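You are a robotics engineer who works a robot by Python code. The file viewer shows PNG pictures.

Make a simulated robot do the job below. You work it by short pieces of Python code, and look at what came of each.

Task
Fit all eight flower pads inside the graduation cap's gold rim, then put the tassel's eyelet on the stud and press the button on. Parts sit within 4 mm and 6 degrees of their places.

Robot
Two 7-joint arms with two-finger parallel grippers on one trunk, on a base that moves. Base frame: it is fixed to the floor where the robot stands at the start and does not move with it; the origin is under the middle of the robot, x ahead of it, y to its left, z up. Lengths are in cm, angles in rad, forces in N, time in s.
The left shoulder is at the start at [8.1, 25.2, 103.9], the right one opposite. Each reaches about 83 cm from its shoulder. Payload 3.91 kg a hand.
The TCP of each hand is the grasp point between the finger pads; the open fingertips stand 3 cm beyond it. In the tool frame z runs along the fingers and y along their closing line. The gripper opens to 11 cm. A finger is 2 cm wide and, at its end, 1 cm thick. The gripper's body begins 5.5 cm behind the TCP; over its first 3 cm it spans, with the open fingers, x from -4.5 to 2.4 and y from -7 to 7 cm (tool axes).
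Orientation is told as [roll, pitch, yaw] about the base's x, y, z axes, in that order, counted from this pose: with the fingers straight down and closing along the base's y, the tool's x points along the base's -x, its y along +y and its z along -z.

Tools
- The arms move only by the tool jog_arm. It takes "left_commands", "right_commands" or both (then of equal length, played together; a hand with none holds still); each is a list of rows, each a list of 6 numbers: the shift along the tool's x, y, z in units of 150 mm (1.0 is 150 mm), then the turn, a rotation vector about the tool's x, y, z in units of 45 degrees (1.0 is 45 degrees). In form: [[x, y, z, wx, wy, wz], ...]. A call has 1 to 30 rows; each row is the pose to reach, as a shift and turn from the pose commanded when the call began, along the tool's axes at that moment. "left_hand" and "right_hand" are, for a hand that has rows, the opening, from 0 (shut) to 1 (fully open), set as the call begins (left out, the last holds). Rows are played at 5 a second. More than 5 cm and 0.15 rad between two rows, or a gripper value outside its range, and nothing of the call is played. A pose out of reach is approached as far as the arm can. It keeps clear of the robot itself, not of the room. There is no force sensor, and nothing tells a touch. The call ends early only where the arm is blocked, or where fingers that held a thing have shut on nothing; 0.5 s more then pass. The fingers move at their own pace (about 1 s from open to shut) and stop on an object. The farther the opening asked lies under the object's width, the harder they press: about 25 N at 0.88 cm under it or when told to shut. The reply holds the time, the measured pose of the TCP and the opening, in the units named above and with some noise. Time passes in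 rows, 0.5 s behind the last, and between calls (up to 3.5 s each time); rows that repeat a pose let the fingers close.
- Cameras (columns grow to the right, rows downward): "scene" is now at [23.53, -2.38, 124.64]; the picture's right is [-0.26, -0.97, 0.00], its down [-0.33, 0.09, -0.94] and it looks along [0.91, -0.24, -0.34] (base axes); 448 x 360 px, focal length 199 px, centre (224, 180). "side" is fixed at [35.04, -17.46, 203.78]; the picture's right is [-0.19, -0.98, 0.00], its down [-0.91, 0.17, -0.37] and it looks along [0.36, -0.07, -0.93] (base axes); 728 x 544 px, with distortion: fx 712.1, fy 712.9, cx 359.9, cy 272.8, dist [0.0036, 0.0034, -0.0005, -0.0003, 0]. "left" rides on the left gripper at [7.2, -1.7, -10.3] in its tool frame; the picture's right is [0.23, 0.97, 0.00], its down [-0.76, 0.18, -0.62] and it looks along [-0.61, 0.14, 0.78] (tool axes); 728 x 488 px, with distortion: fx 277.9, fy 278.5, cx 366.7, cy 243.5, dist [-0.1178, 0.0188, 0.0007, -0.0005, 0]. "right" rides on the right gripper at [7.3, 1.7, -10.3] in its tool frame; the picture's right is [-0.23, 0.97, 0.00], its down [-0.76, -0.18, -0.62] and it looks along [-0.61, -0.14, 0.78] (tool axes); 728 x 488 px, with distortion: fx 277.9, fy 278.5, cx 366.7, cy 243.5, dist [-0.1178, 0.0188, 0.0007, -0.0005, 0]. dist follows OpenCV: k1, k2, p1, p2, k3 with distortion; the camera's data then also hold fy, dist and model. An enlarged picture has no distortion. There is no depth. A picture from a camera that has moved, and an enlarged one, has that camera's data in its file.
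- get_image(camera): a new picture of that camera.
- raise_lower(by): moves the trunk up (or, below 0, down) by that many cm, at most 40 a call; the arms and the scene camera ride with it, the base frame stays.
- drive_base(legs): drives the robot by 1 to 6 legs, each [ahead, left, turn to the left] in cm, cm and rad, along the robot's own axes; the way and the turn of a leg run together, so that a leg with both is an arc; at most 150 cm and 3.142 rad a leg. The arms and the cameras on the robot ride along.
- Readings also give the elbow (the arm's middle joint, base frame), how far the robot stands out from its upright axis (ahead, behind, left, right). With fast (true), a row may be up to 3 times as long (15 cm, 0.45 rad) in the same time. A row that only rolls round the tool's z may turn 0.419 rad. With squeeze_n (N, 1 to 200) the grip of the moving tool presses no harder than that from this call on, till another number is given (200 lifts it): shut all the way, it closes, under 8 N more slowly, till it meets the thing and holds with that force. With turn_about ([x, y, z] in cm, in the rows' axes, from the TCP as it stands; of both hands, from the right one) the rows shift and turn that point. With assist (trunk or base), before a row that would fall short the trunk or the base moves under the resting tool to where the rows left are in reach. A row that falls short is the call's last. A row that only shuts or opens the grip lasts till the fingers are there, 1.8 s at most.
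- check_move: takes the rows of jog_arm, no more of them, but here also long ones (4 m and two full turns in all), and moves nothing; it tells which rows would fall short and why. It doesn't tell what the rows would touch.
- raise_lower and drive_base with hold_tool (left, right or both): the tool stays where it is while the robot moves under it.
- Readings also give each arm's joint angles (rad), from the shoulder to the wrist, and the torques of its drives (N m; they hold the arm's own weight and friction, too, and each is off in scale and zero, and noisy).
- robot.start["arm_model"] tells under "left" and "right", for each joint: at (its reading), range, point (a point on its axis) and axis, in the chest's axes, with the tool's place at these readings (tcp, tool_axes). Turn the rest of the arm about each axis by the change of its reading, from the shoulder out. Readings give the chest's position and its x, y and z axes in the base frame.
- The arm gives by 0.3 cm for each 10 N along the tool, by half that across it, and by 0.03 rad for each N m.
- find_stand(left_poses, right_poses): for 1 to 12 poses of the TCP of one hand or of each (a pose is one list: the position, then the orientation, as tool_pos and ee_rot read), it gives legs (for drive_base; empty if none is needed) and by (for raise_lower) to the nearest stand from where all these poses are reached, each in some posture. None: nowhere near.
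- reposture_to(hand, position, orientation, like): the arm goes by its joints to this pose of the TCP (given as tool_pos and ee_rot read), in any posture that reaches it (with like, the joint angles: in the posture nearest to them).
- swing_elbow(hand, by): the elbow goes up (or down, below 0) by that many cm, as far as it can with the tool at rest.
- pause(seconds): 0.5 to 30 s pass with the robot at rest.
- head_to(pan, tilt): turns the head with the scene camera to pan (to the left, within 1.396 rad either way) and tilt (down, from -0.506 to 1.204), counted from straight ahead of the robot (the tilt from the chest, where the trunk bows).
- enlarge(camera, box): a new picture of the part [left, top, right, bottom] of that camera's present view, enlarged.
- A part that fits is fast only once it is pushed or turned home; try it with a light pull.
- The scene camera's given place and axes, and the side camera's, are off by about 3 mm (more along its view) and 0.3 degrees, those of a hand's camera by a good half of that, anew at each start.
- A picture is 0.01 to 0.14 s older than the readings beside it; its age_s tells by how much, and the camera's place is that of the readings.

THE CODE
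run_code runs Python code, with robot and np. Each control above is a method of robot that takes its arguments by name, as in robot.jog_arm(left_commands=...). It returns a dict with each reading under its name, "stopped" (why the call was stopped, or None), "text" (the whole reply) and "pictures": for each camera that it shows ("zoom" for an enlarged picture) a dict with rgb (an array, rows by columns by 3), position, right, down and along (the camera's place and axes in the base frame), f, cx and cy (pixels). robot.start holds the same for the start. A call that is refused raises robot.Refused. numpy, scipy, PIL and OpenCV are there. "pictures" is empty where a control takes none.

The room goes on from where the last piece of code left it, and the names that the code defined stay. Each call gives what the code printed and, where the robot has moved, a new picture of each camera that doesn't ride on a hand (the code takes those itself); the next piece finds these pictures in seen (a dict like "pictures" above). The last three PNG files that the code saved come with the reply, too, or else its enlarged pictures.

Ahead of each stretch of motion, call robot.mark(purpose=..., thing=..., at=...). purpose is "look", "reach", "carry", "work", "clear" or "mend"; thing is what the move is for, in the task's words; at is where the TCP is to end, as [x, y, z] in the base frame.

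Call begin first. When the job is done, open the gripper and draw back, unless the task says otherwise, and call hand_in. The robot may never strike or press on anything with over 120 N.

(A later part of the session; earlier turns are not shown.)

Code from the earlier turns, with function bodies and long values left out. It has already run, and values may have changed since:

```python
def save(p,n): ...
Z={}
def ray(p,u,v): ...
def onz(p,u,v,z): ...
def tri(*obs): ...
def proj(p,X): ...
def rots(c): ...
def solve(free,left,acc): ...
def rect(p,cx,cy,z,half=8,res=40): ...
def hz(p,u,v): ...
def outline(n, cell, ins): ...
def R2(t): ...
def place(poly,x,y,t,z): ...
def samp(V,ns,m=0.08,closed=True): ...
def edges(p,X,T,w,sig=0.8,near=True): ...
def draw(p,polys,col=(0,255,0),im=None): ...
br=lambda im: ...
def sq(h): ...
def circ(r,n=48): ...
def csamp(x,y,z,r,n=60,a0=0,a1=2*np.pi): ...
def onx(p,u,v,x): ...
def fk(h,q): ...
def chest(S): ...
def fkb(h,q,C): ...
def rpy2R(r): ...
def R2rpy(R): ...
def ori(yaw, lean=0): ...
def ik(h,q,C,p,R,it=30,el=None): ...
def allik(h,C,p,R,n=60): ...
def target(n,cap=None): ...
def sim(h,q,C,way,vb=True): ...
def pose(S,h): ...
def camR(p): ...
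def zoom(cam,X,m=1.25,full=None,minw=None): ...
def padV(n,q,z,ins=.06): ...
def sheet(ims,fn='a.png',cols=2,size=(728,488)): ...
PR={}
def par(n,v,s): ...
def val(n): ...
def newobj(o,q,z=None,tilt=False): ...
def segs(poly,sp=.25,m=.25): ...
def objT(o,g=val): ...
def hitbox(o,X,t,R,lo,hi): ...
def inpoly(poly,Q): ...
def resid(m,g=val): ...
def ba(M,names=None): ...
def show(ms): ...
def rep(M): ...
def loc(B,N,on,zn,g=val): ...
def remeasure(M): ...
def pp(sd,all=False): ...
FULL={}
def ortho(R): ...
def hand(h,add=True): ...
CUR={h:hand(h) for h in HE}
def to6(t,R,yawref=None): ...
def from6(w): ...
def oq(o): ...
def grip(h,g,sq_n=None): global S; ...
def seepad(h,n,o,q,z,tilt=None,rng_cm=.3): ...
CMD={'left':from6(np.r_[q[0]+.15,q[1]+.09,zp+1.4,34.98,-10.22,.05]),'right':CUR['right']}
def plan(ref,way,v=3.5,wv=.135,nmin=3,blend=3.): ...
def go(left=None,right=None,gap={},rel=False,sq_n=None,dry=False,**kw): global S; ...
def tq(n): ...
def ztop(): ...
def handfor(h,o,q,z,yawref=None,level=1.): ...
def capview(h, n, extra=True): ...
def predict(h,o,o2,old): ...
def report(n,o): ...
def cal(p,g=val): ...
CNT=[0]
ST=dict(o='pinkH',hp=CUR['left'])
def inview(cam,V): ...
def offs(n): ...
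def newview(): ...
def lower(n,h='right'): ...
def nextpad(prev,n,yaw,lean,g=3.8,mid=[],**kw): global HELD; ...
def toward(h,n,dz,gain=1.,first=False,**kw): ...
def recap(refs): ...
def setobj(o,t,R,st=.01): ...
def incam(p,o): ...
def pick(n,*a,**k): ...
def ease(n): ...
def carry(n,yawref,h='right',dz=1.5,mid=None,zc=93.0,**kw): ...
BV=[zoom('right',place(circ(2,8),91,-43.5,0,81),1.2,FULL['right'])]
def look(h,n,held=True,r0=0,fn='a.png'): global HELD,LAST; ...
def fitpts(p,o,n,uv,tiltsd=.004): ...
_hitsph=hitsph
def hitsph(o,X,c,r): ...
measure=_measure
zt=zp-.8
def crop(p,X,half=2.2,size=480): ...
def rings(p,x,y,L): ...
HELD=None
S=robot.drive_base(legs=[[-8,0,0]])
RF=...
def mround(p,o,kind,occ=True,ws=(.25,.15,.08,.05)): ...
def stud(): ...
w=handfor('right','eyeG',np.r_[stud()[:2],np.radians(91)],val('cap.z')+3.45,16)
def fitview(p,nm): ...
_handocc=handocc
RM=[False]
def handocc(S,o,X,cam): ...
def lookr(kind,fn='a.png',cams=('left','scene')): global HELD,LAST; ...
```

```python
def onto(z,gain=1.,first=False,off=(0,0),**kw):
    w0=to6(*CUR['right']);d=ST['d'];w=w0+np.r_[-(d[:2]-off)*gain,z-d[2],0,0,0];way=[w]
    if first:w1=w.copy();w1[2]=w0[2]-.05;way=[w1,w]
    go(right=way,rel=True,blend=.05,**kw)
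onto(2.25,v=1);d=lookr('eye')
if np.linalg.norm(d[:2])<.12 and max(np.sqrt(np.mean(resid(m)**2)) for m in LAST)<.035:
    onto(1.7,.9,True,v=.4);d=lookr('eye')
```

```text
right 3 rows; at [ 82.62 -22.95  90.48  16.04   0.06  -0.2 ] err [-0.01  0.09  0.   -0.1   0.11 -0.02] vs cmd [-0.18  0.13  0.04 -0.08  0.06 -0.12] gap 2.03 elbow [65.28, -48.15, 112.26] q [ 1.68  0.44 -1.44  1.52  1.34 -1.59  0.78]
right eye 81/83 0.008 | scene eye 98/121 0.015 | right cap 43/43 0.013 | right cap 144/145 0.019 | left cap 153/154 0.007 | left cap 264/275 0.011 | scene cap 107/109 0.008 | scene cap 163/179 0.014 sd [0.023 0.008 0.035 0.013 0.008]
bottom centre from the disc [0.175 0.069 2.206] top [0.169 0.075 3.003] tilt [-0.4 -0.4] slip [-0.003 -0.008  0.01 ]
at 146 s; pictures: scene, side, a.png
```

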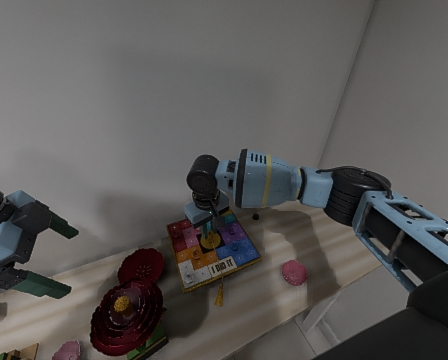

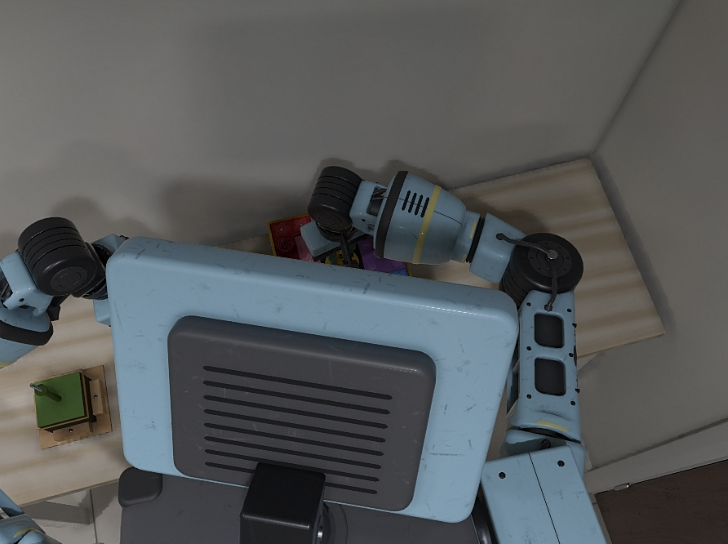

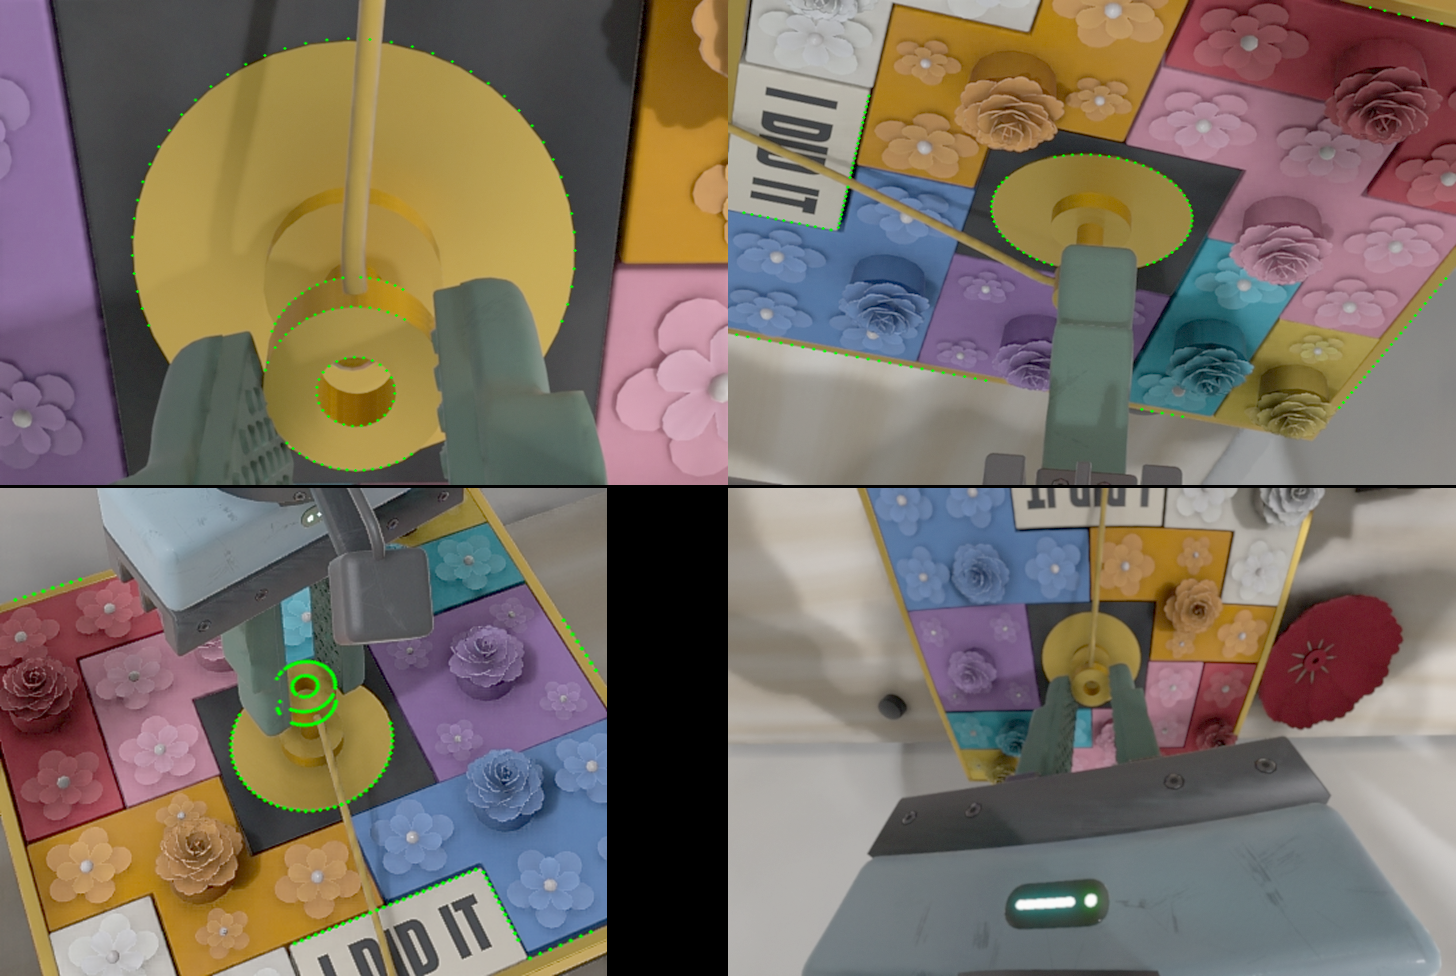

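```python
onto(1.65,.95,True,v=.3);d=lookr('eye')
if np.linalg.norm(d[:2])<.14 and d[2]<1.88:
    onto(.64,.8,True,v=.5);d=lookr('eye')
```

```text
right 5 rows; at [ 82.45 -23.02  89.93  16.09   0.06  -0.22] err [-0.   -0.01  0.01  0.05 -0.   -0.02] vs cmd [-0.18  0.12  0.05 -0.03  0.06 -0.14] gap 2.03 elbow [65.25, -48.36, 111.72] q [ 1.67  0.44 -1.44  1.52  1.34 -1.58  0.78]
right eye 81/83 0.007 | scene eye 106/121 0.015 | right cap 40/41 0.010 | right cap 137/138 0.017 | left cap 157/158 0.008 | left cap 268/279 0.012 | scene cap 100/102 0.008 | scene cap 157/172 0.014 sd [0.02  0.007 0.032 0.013 0.008]
bottom centre from the disc [0.026 0.004 1.787] top [0.026 0.013 2.585] tilt [-0.6 -0. ] slip [-0.003 -0.002 -0.03 ]
right 5 rows; at [ 82.47 -23.05  88.75  16.06   0.06  -0.27] err [ 0.04 -0.03 -0.03 -0.03 -0.   -0.05] vs cmd [-0.14  0.09  0.01 -0.06  0.06 -0.19] gap 2.0 elbow [65.05, -48.26, 110.98] q [ 1.65  0.44 -1.45  1.51  1.32 -1.56  0.78]
right eye 77/82 0.010 | left eye 19/19 0.013 | scene eye 91/121 0.018 | right cap 46/47 0.009 | right cap 134/134 0.019 | left cap 151/152 0.007 | left cap 260/273 0.011 | scene cap 97/99 0.009 | scene cap 155/169 0.014 sd [0.007 0.007 0.011 0.012 0.007]
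bottom centre from the disc [-0.05   0.067  0.567] top [-0.047  0.068  1.364] tilt [-0.1  0.2] slip [-0.033 -0.089 -0.066]
at 149 s; pictures: scene, side, a.png
```

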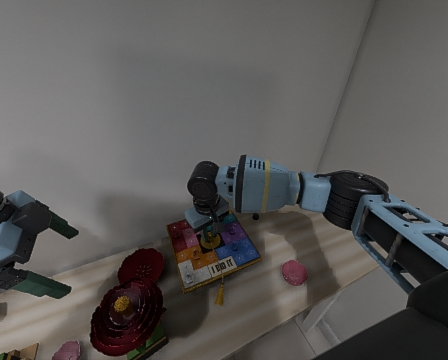

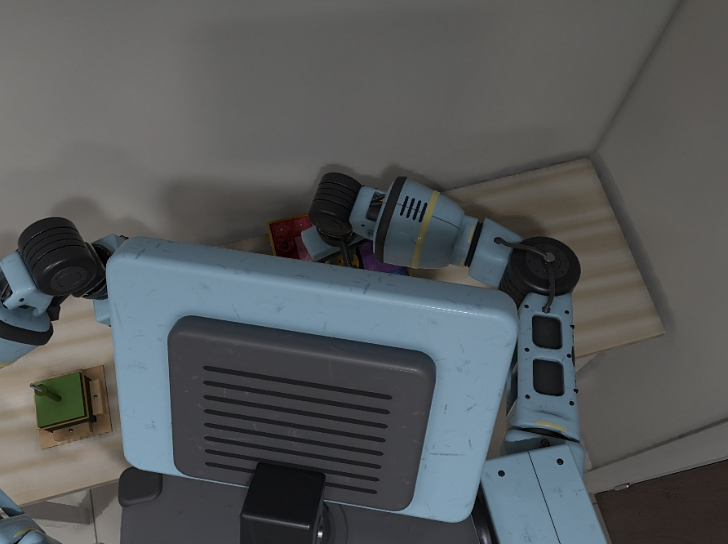

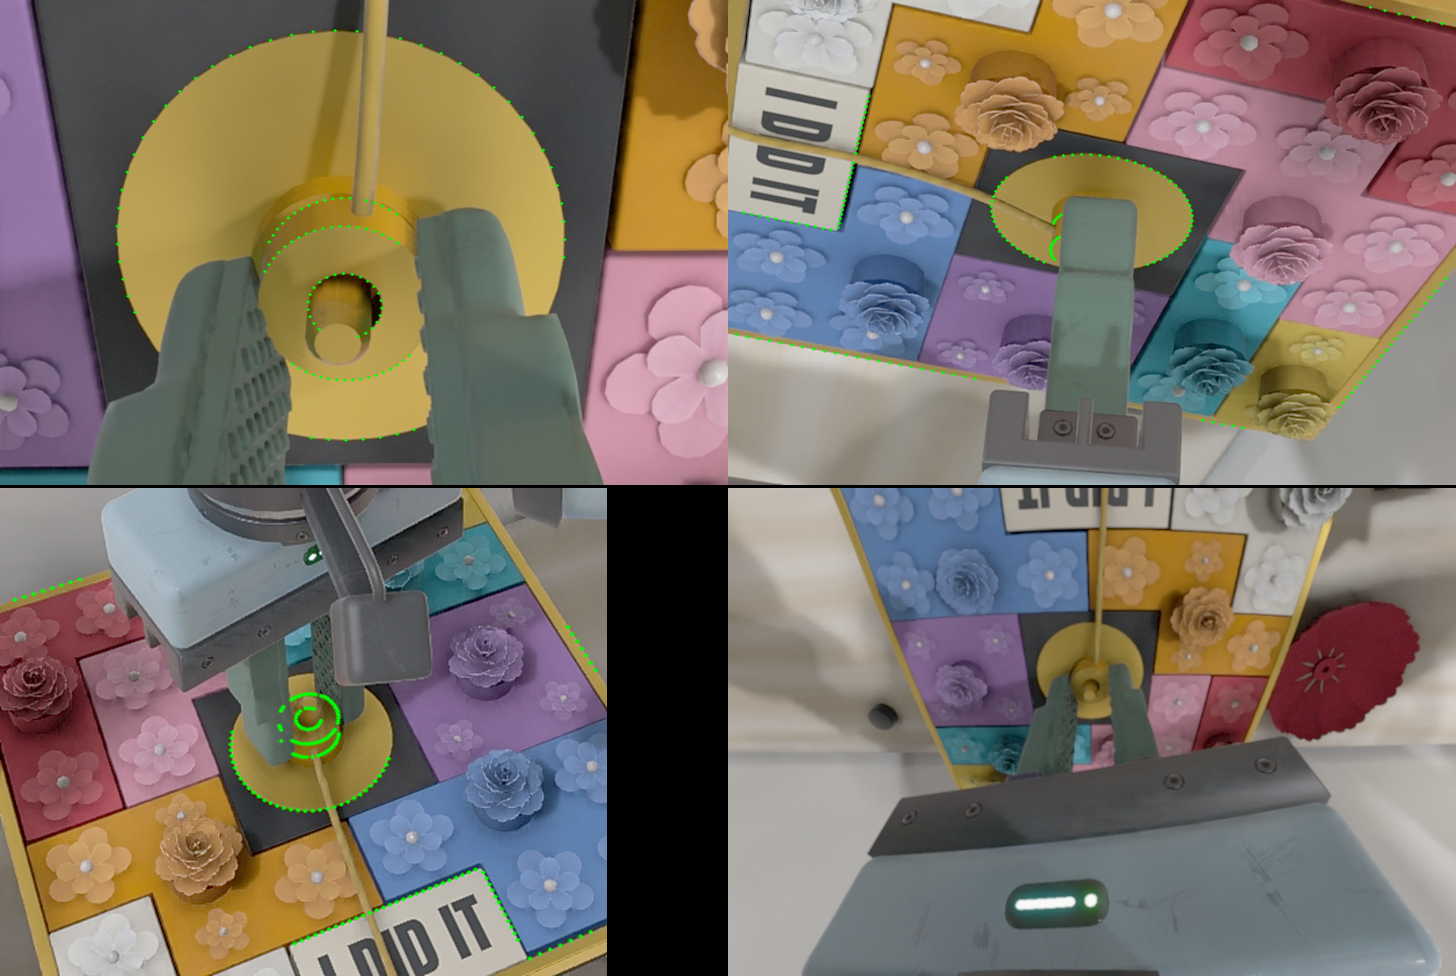

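```python
w0=to6(*CMD['right']);Bq=np.array([90.93,-43.55])
robot.mark(purpose='clear',thing="tassel's eyelet",at=[w0[0],w0[1],95])
grip('right',4.2)
robot.mark(purpose='reach',thing='button',at=[Bq[0],Bq[1],zt+3.2])
go(right=[[w0[0],w0[1],94,*w0[3:]],[90.4,-42.5,93,14,0],[Bq[0],Bq[1],zt+3.2,14,0]],blend=3.5);print(S['stands out'])
def seeround(o,kind,xy,z,sz=.1):
    p=zoom('right',place(circ(3,8),*xy[:2],0,z),1,FULL['right']);newobj(o,[*xy[:2],0],z,True);par(o+'.z',z,sz)
    for ws in((.3,.15,.08,.05),(.08,.05)):m=mround(p,o,kind,ws=ws);ba([m],[o+'.'+k for k in'xyz'])
    rep([m]);k=CUR['right'][1].T@(objT(o)[0]-CUR['right'][0]);print(objT(o)[0].round(2),'top in tool',k.round(2));return m,k
m,k=seeround('btn2','btn',Bq,zt+1.2)
pl=zoom('left',np.vstack([place(circ(3.2,8),*oq('cap'),val('cap.z')),stud()+[0,0,3]]),1.05,FULL['left'])
sheet([br(FULL['right']['rgb']),show(m),br(pl['rgb']),br(zoom('scene',place(sq(14)-[3,0],*oq('cap'),85),1,FULL['scene'])['rgb'])])
```

```text
gap 4.18 None moved [ 0.    0.01  0.02  0.   -0.01  0.  ]
right 12 rows; at [ 90.59 -43.43  83.55  14.06   0.12   0.14] err [-0.34  0.12  0.26  0.06  0.12  0.14] vs cmd [-0.34  0.12  0.26  0.06  0.12  0.14] gap 4.18 elbow [62.21, -53.66, 110.15] q [ 1.6   0.62 -1.4   1.06  1.35 -1.41  0.19]
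[65.7, 28.0, 55.6, 48.9]
right btn2 100 / 100 d [ 0.04 -0.   -0.08] rms 0.018
[ 91.08 -43.5   81.14] top in tool [-0.46 -0.2   4.61]
at 153 s; pictures: scene, side, a.png
```

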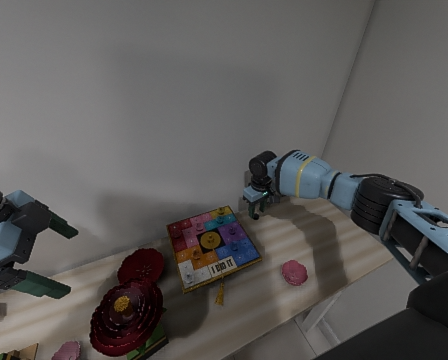

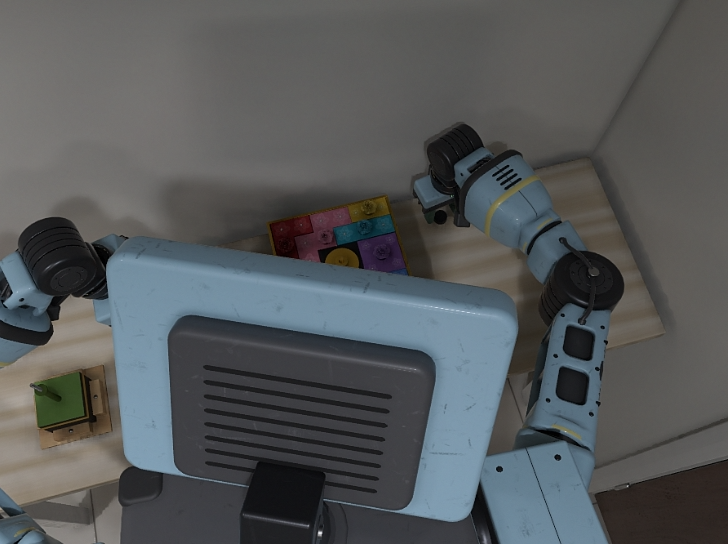

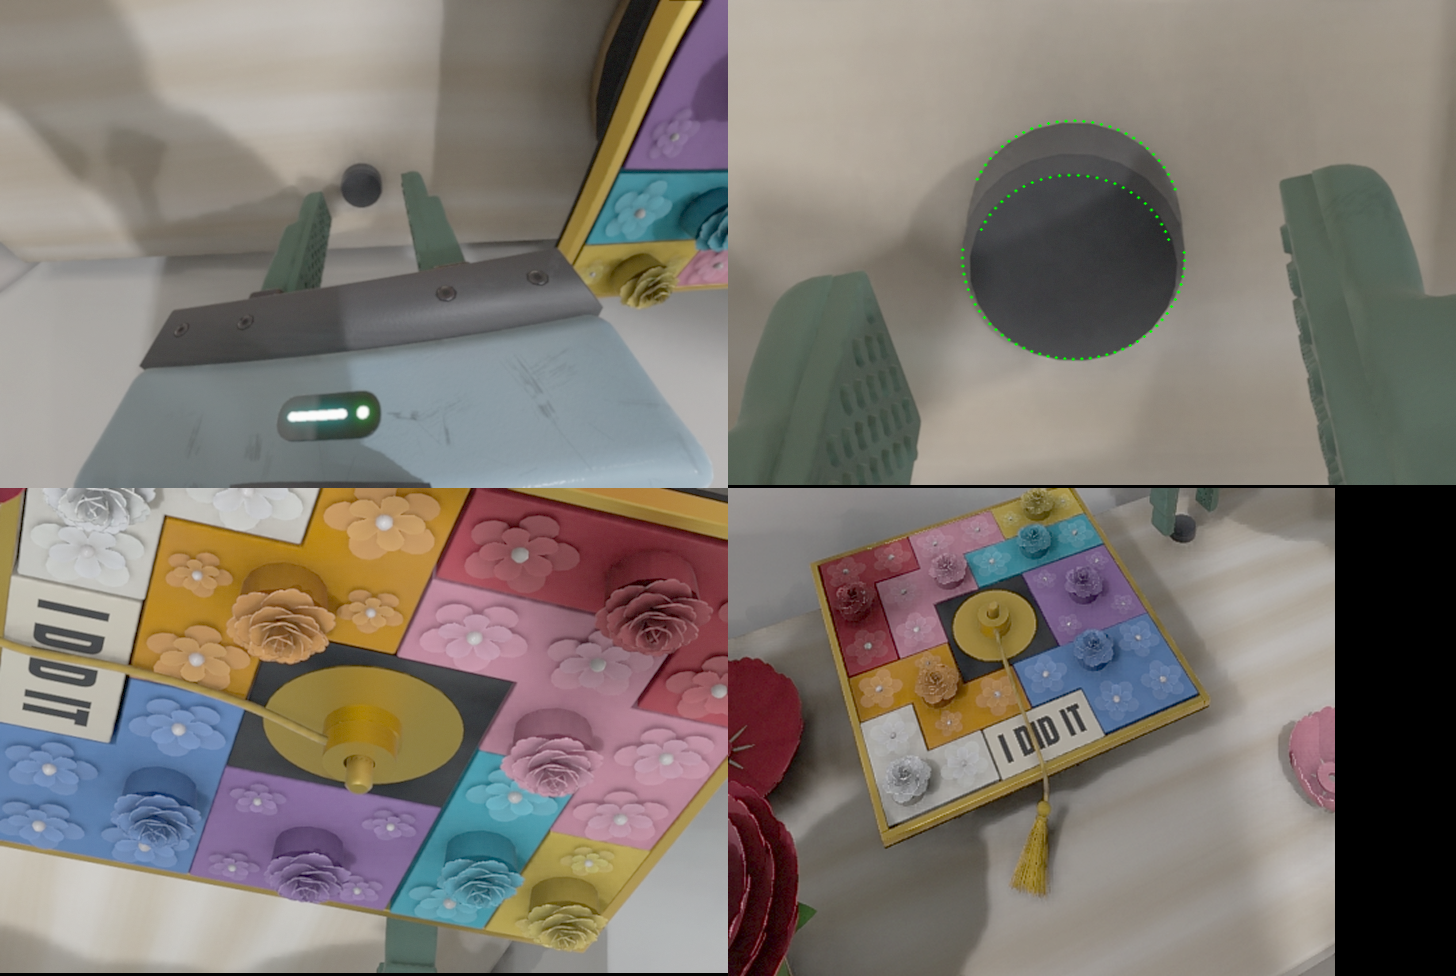

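```python
RF['btn']=[('bt','zero',0,1),('bo','bh',1,1),('bo','bc',1,1)];par('bc',-.3,.1);par('bt',1.18,.04);par('bh',-1.2,.1)
newobj('btn',[*Bq,0],zt+1.2);par('btn.z',zt+1.2,.05);p=m['p'];nms=[]
for k in(p,BV[0],Z['scapR']):k['vw'],nm=newview();nms+=nm
for _ in range(2):
    ms=[mround(k,'btn','btn',False,ws=(.3,.15,.08,.05) if _==0 else (.06,.05)) for k in(p,BV[0],Z['scapR'],Z['button'])]
    sd=ba(ms,['btn.x','btn.y','btn.z','bo','bt','bc','bh']+nms)
rep(ms);print({k:round(float(val(k)),3) for k in['btn.x','btn.y','btn.z','bo','bt','bc','bh']});ims=[show(ms[0])]
m,k=seeround('btn2','btn',oq('btn2'),zt-val('bh'));t=objT('btn2')[0];assert abs(t[2]+val('bh')-zt)<.25
go(right=[[t[0],t[1],t[2]+val('bh')+1.0,14,0]],rel=True,v=1.5)
m,k=seeround('btn3','btn',t,t[2]);ims.append(show(m))
if m['n']>.8*m['tot'] and abs(k[0])<.3 and abs(k[1])<.4 and k[2]<2.25:
    grip('right',0,200)
    t=objT('btn3')[0];th,Rh=CUR['right'];t=t-Rh[:,1]*((t-th)@Rh[:,1]-.06)
    m,k=seeround('btnG','btn',t,t[2],.05);ims+=[show(m),br(FULL['right']['rgb'])]
sheet(ims)
```

```text
right btn 129 / 129 d [-0.    0.    0.01] rms 0.004
right btn 135 / 139 d [ 0.03 -0.02 -0.04] rms 0.007
scene btn 123 / 145 d [ 0.22 -0.14 -0.15] rms 0.015
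side btn 135 / 137 d [-0.21  0.09  0.45] rms 0.009
{'btn.x': 90.952, 'btn.y': -43.561, 'btn.z': 81.291, 'bo': 1.294, 'bt': 1.188, 'bc': -0.295, 'bh': -1.168}
right btn2 129 / 129 d [-0.01  0.    0.02] rms 0.005
[ 91.02 -43.5   81.32] top in tool [-0.4  -0.18  4.42]
right 4 rows; at [ 91.05 -43.58  80.97  14.02  -0.24  -0.  ] err [ 0.03 -0.08 -0.19  0.02 -0.24 -0.  ] vs cmd [-0.31  0.05  0.07  0.08 -0.12  0.14] gap 4.18 elbow [62.26, -52.79, 108.95] q [ 1.56  0.58 -1.4   0.98  1.34 -1.36  0.16]
right btn3 131 / 131 d [ 0.02 -0.   -0.03] rms 0.006
[ 91.01 -43.52  81.21] top in tool [0.02 0.07 1.95]
gap 2.4 None moved [-0.01 -0.   -0.03 -0.01 -0.02 -0.01]
right btnG 96 / 96 d [ 0.01 -0.   -0.02] rms 0.006
[ 91.02 -43.49  81.19] top in tool [0.   0.09 1.94]
at 155 s; pictures: scene, side, a.png
```

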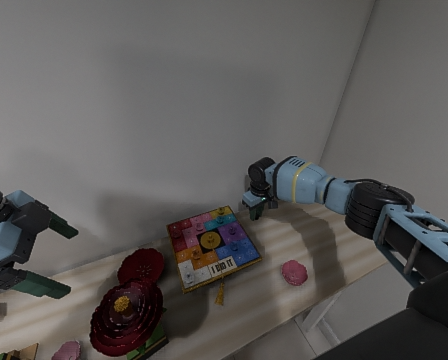

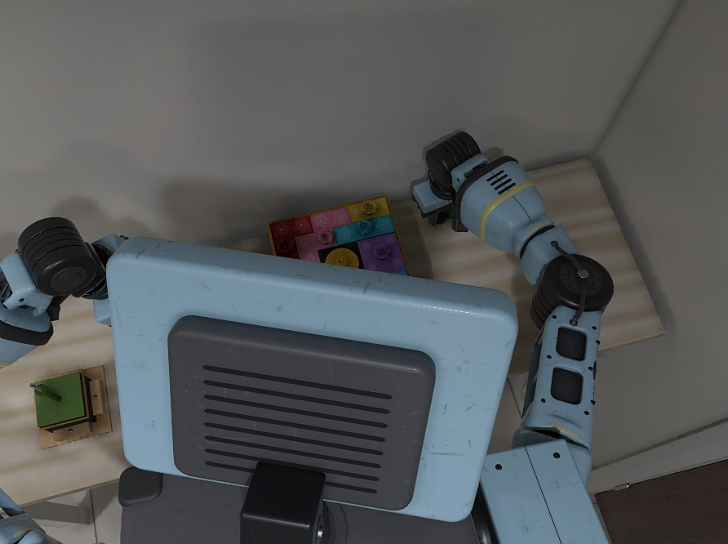

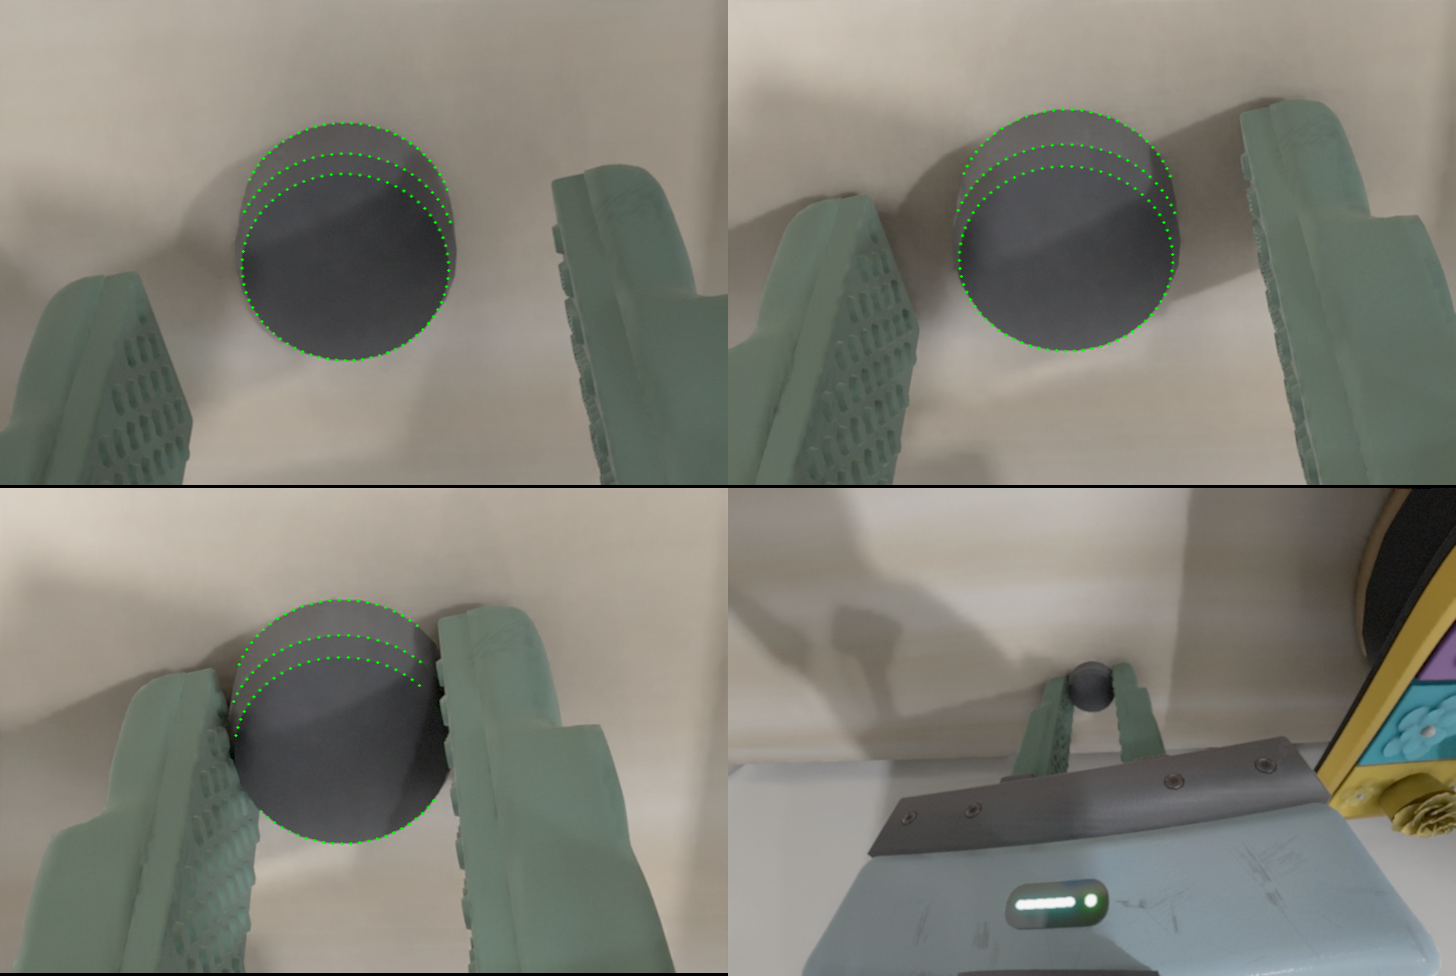

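```python
ST.update(o='btnG',hp=CUR['right'],inc=incam(FULL['right'],'btnG'))
w=handfor('right','btnG',np.r_[stud()[:2]+[.15,0],np.radians(-52)],val('cap.z')+2.7-val('bh'),-38);print(w.round(2))
robot.mark(purpose='carry',thing='button',at=[w[0],w[1],w[2]+1.7])
go(right=[[90.8,-43.4,93,8,0],[w[0],w[1],93.6,*w[3:]],w],blend=3)
d=lookr('btn')
```

```text
[ 82.41 -23.16  90.9  -37.99  -0.25  -0.01]
right 12 rows; at [ 82.12 -22.86  90.92 -38.03  -0.21   0.14] err [-0.3   0.3   0.02 -0.05  0.05  0.15] vs cmd [-0.3   0.3   0.02 -0.05  0.05  0.15] gap 2.42 elbow [65.01, -48.25, 111.36] q [ 1.66  0.44 -1.39  1.54  1.32 -1.62  1.74]
right btn 84/98 0.010 | left btn 64/75 0.015 | scene btn 108/139 0.017 | right cap 38/39 0.011 | right cap 160/166 0.020 | left cap 149/151 0.007 | left cap 262/272 0.011 | scene cap 114/116 0.009 | scene cap 170/186 0.014 sd [0.008 0.009 0.011 0.006 0.007]
bottom centre from the disc [-0.197  0.259  2.798] top [-0.191  0.259  3.966] tilt [-0.   0.3] slip [-0.003 -0.015  0.076]
at 157 s; pictures: scene, side, a.png
```

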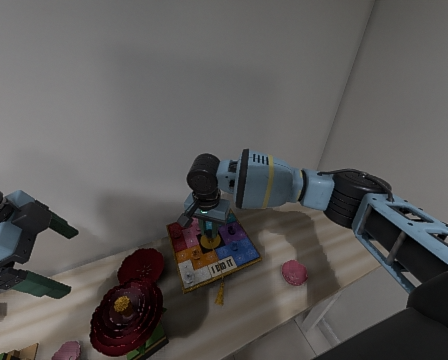

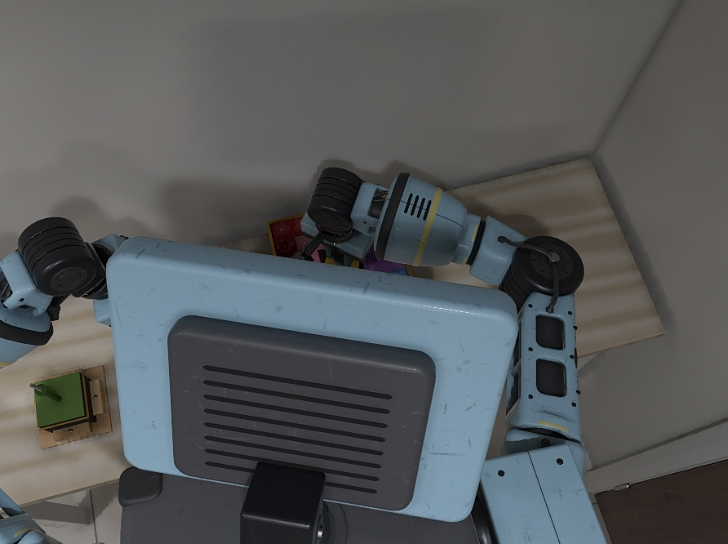

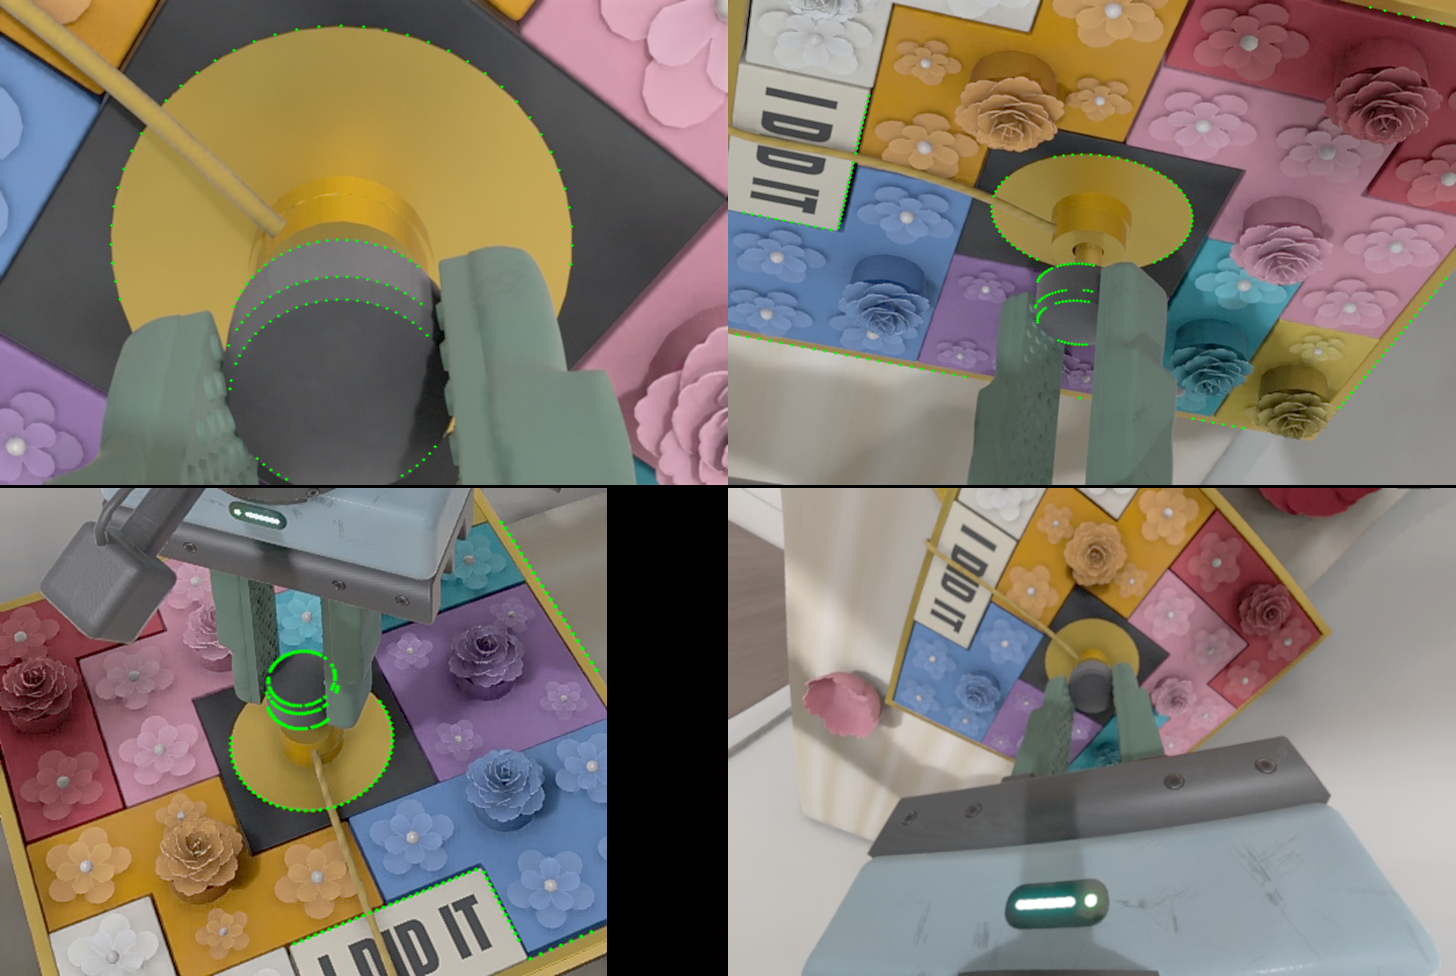

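```python
ST['inc']=incam(ST['ps'][0],ST['o'])
onto(2.22,.85,v=1);d=lookr('btn');TQ=[np.array(S['right_joint torques'])]
if np.linalg.norm(d[:2])<.16:
    onto(1.85,.95,True,v=.3);d=lookr('btn');TQ.append(np.array(S['right_joint torques']))
print(TQ)
```

```text
right 3 rows; at [ 82.55 -23.37  90.28 -37.91  -0.23   0.01] err [ 0.26 -0.29 -0.06  0.12 -0.03 -0.13] vs cmd [-0.03  0.   -0.04  0.08  0.02  0.02] gap 2.42 elbow [64.98, -48.68, 110.98] q [ 1.65  0.45 -1.39  1.53  1.31 -1.61  1.72]
right btn 83/100 0.010 | left btn 71/76 0.017 | scene btn 111/139 0.021 | right cap 40/41 0.007 | right cap 163/168 0.019 | left cap 149/150 0.008 | left cap 257/271 0.011 | scene cap 116/118 0.008 | scene cap 171/188 0.012 sd [0.008 0.008 0.012 0.006 0.007]
bottom centre from the disc [ 0.096 -0.092  2.198] top [ 0.104 -0.097  3.366] tilt [0.2 0.4] slip [-0.    -0.01   0.007]
right 4 rows; at [ 82.33 -23.26  90.04 -37.89  -0.22   0.17] err [-0.13  0.03  0.11  0.02  0.02  0.17] vs cmd [-0.16  0.03  0.07  0.1   0.04  0.19] gap 2.42 elbow [64.68, -48.77, 111.2] q [ 1.64  0.45 -1.39  1.54  1.31 -1.61  1.72]
right btn 91/97 0.011 | left btn 67/72 0.016 | scene btn 106/139 0.026 | right cap 40/41 0.012 | right cap 159/165 0.018 | left cap 144/145 0.007 | left cap 255/267 0.012 | scene cap 113/115 0.008 | scene cap 169/185 0.014 sd [0.008 0.009 0.012 0.006 0.007]
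bottom centre from the disc [-0.044 -0.045  1.977] top [-0.049 -0.049  3.145] tilt [ 0.2 -0.2] slip [-0.001  0.004 -0.017]
[array([19.78, -1.04,  8.52,  0.92,  0.15,  0.  ,  0.06]), array([18.29,  0.41,  8.28,  1.86, -0.03, -0.14,  0.05])]
at 160 s; pictures: scene, side, a.png
```

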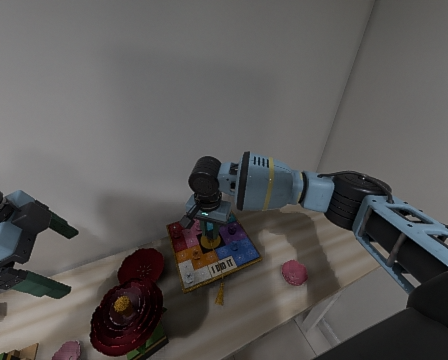

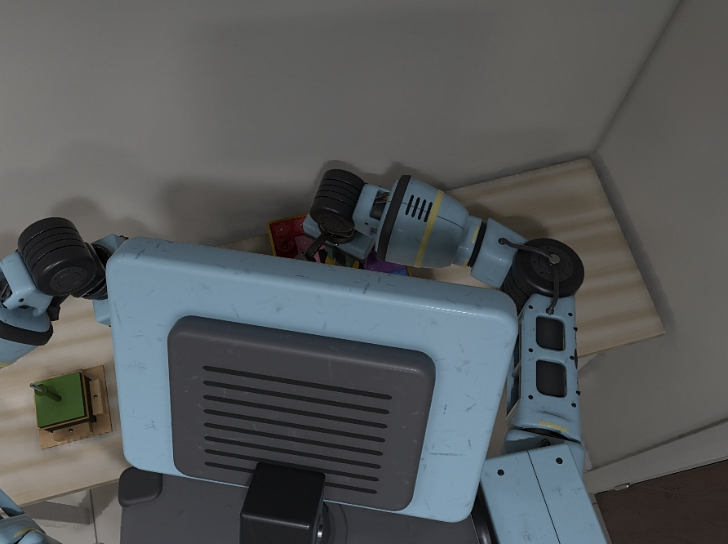

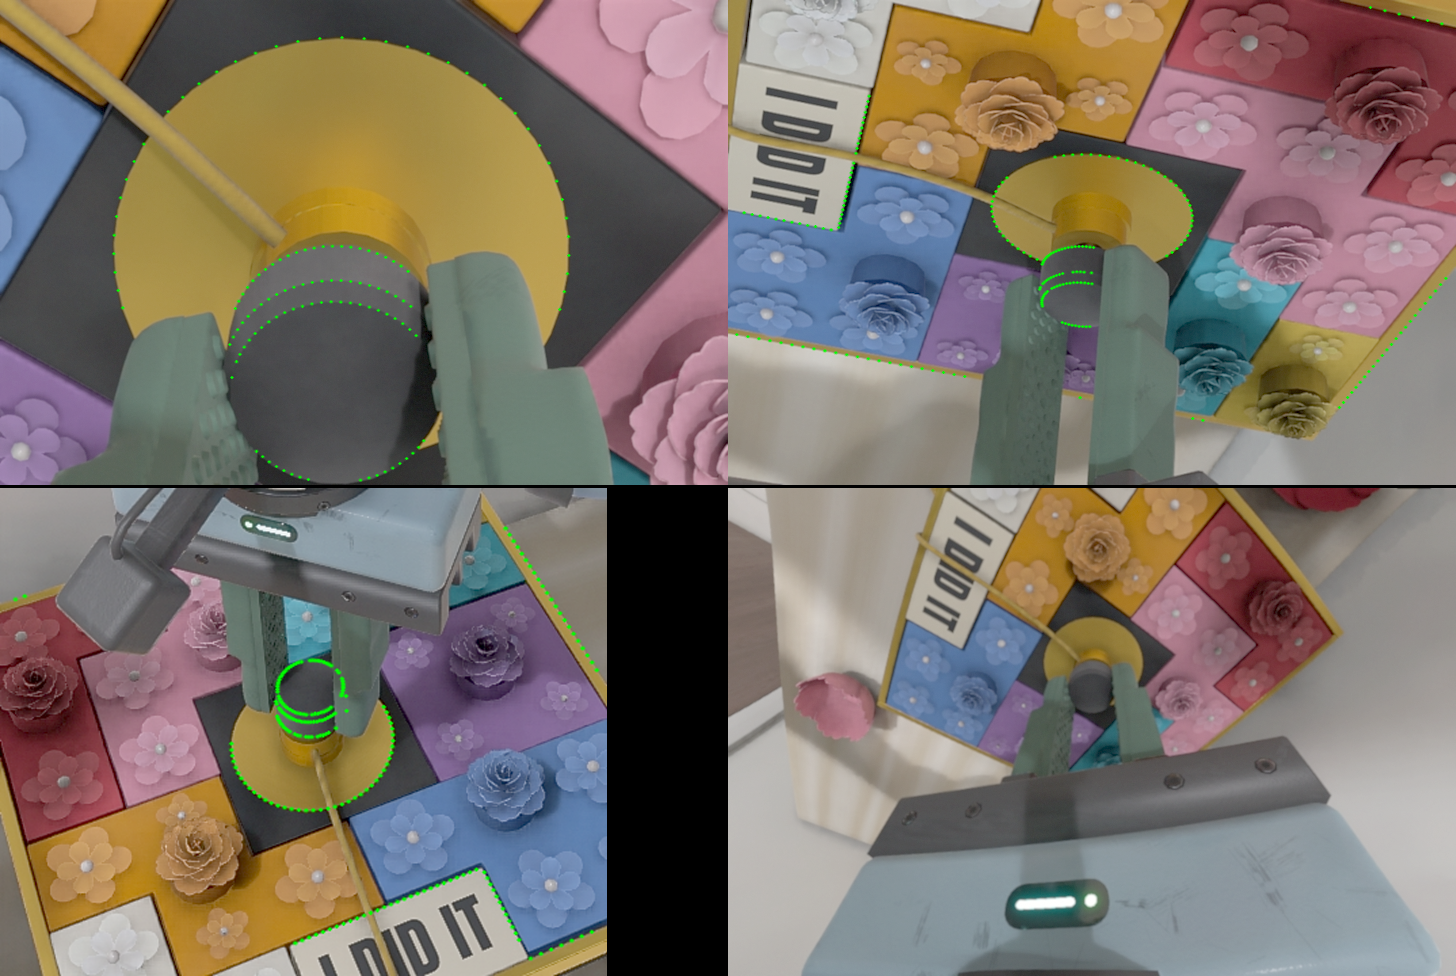

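```python
def force():
    p1,R1,pts,ax=fkb('right',S['right_joint angles'],chest(S));J=np.cross(ax,p1-pts)/100
    dt=np.array(S['right_joint torques'])-np.mean(TQ,0);return np.linalg.lstsq(J,dt,rcond=None)[0].round(1)
robot.mark(purpose='work',thing='button',at=[82.3,-23.2,91.5])
onto(.95,.9,True,v=.3);print('force by the hand',force());d=lookr('btn')
```

```text
right 6 rows; at [ 82.43 -23.11  89.58 -37.97  -0.43   0.14] err [ 0.07  0.11  0.57 -0.08 -0.21 -0.03] vs cmd [-0.09  0.14  0.64  0.01 -0.17  0.16] gap 2.42 elbow [64.65, -48.57, 110.63] q [ 1.63  0.44 -1.4   1.53  1.29 -1.6   1.72]
force by the hand [ -0.6   2.  -13.4]
right btn 99/99 0.010 | left btn 69/76 0.013 | scene btn 109/139 0.019 | right cap 40/41 0.011 | right cap 160/166 0.021 | left cap 143/144 0.008 | left cap 256/264 0.011 | scene cap 112/114 0.008 | scene cap 171/185 0.014 sd [0.008 0.009 0.011 0.006 0.007]
bottom centre from the disc [-0.004  0.002  1.409] top [-0.01   0.002  2.577] tilt [ 0.  -0.3] slip [ 0.001  0.002 -0.01 ]
at 162 s; pictures: scene, side, a.png
```

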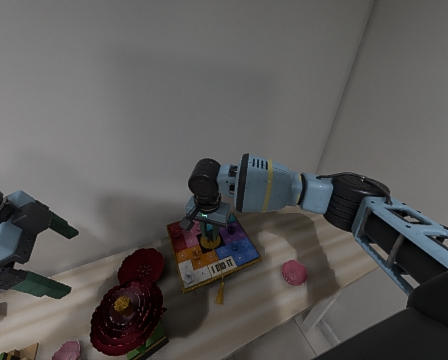

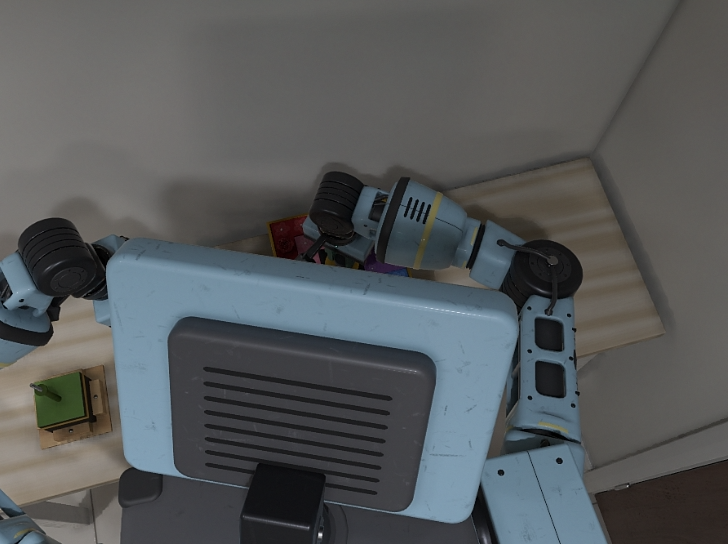

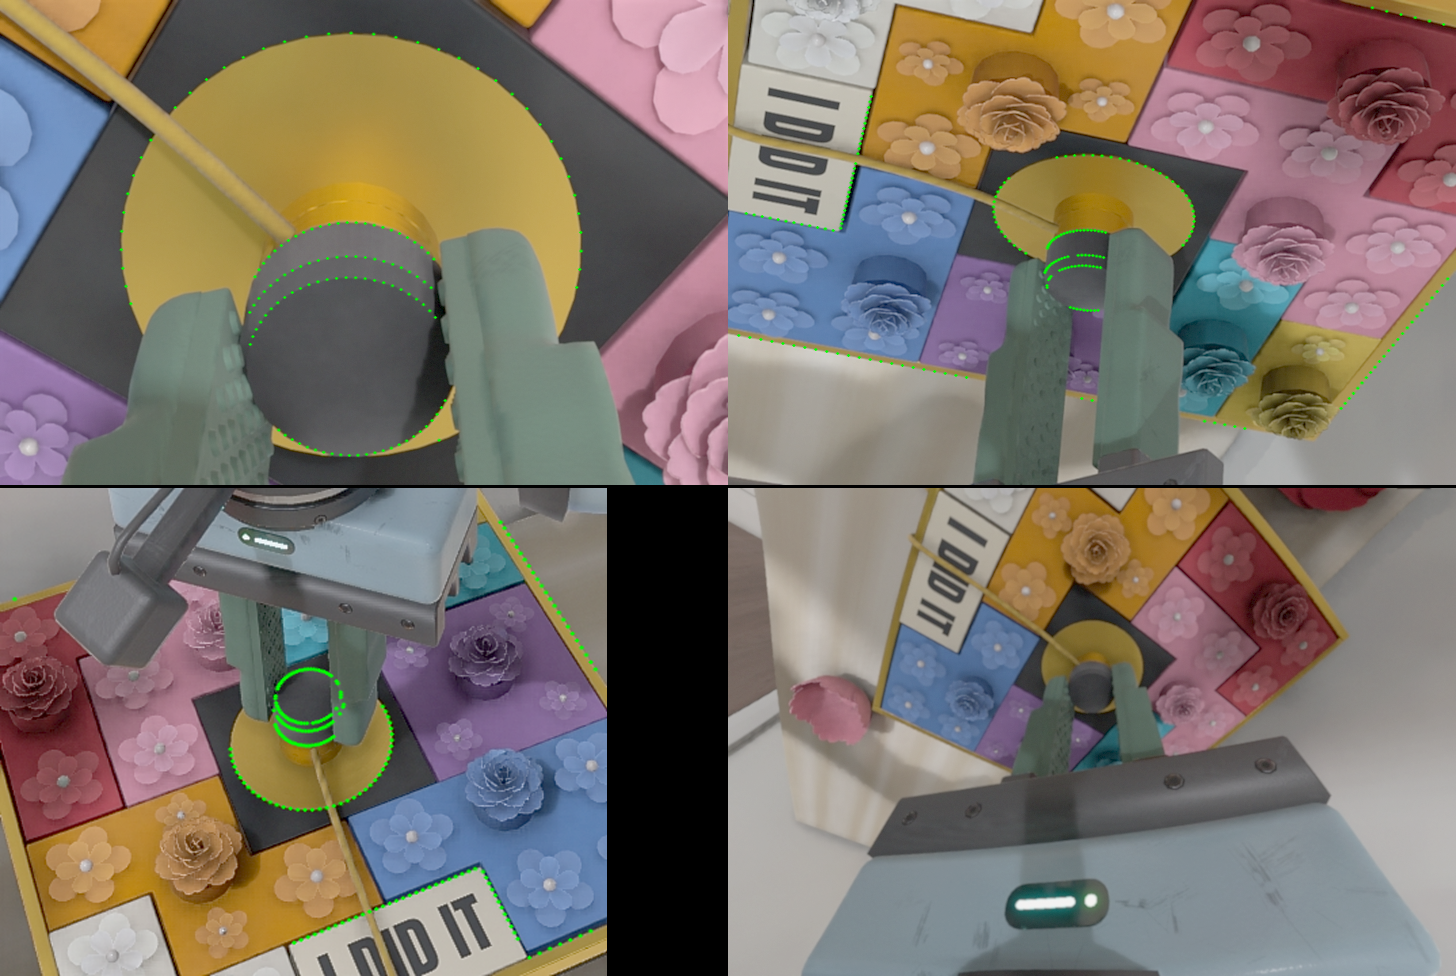

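```python
def dz(z,**k): go(right=[to6(*CMD['right'])+[0,0,z,0,0,0]],**k)
dz(-.35,v=.3);print('force',force());d1=lookr('btn',fn='b.png')
def capz():
    m=[m for m in LAST if m['p']['cam']=='left' and m['o']=='cap'][0];p=m['p'];uv=proj(cal(p),stud())[0];return ((uv-[p['cx'],p['cy']])/p['f']*47).round(3)
print('disc in the left view, cm',capz())
dz(1.02,v=.3);print('force',force());d2=lookr('btn');print('disc in the left view, cm',capz())
```

```text
right 4 rows; at [ 82.53 -23.22  89.52 -37.88  -0.39   0.14] err [-0.    0.04  0.92  0.11 -0.14  0.16] vs cmd [-0.    0.04  0.92  0.11 -0.14  0.16] gap 2.41 elbow [65.05, -48.52, 110.32] q [ 1.63  0.44 -1.4   1.52  1.29 -1.6   1.72]
force [  2.4   3.1 -19.3]
right btn 93/95 0.012 | left btn 66/74 0.014 | scene btn 114/139 0.020 | right cap 36/37 0.008 | right cap 150/157 0.015 | left cap 141/142 0.007 | left cap 257/266 0.010 | scene cap 110/112 0.008 | scene cap 165/182 0.013 sd [0.007 0.009 0.011 0.006 0.007]
bottom centre from the disc [-0.    -0.001  1.406] top [-0.003 -0.002  2.574] tilt [ 0.1 -0.1] slip [-0.001  0.071 -0.102]
disc in the left view, cm [ 0.659 -1.114]
right 6 rows; at [ 82.28 -23.06  89.75 -37.89  -0.18   0.08] err [-0.25  0.19  0.14  0.1   0.07  0.09] vs cmd [-0.25  0.19  0.14  0.1   0.07  0.09] gap 2.39 elbow [64.72, -48.47, 110.82] q [ 1.63  0.44 -1.39  1.53  1.3  -1.61  1.72]
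force [-0.8 -0.7  4.9]
right btn 93/93 0.013 | left btn 63/70 0.013 | scene btn 109/139 0.019 | right cap 38/39 0.012 | right cap 157/162 0.017 | left cap 145/146 0.008 | left cap 252/261 0.012 | scene cap 109/111 0.007 | scene cap 167/182 0.012 sd [0.007 0.009 0.011 0.006 0.007]
bottom centre from the disc [-0.002 -0.006  1.409] top [ 0.001 -0.003  2.577] tilt [-0.1  0.1] slip [-0.001  0.077 -0.097]
disc in the left view, cm [ 0.455 -1.008]
at 165 s; pictures: scene, side, b.png, a.png
```

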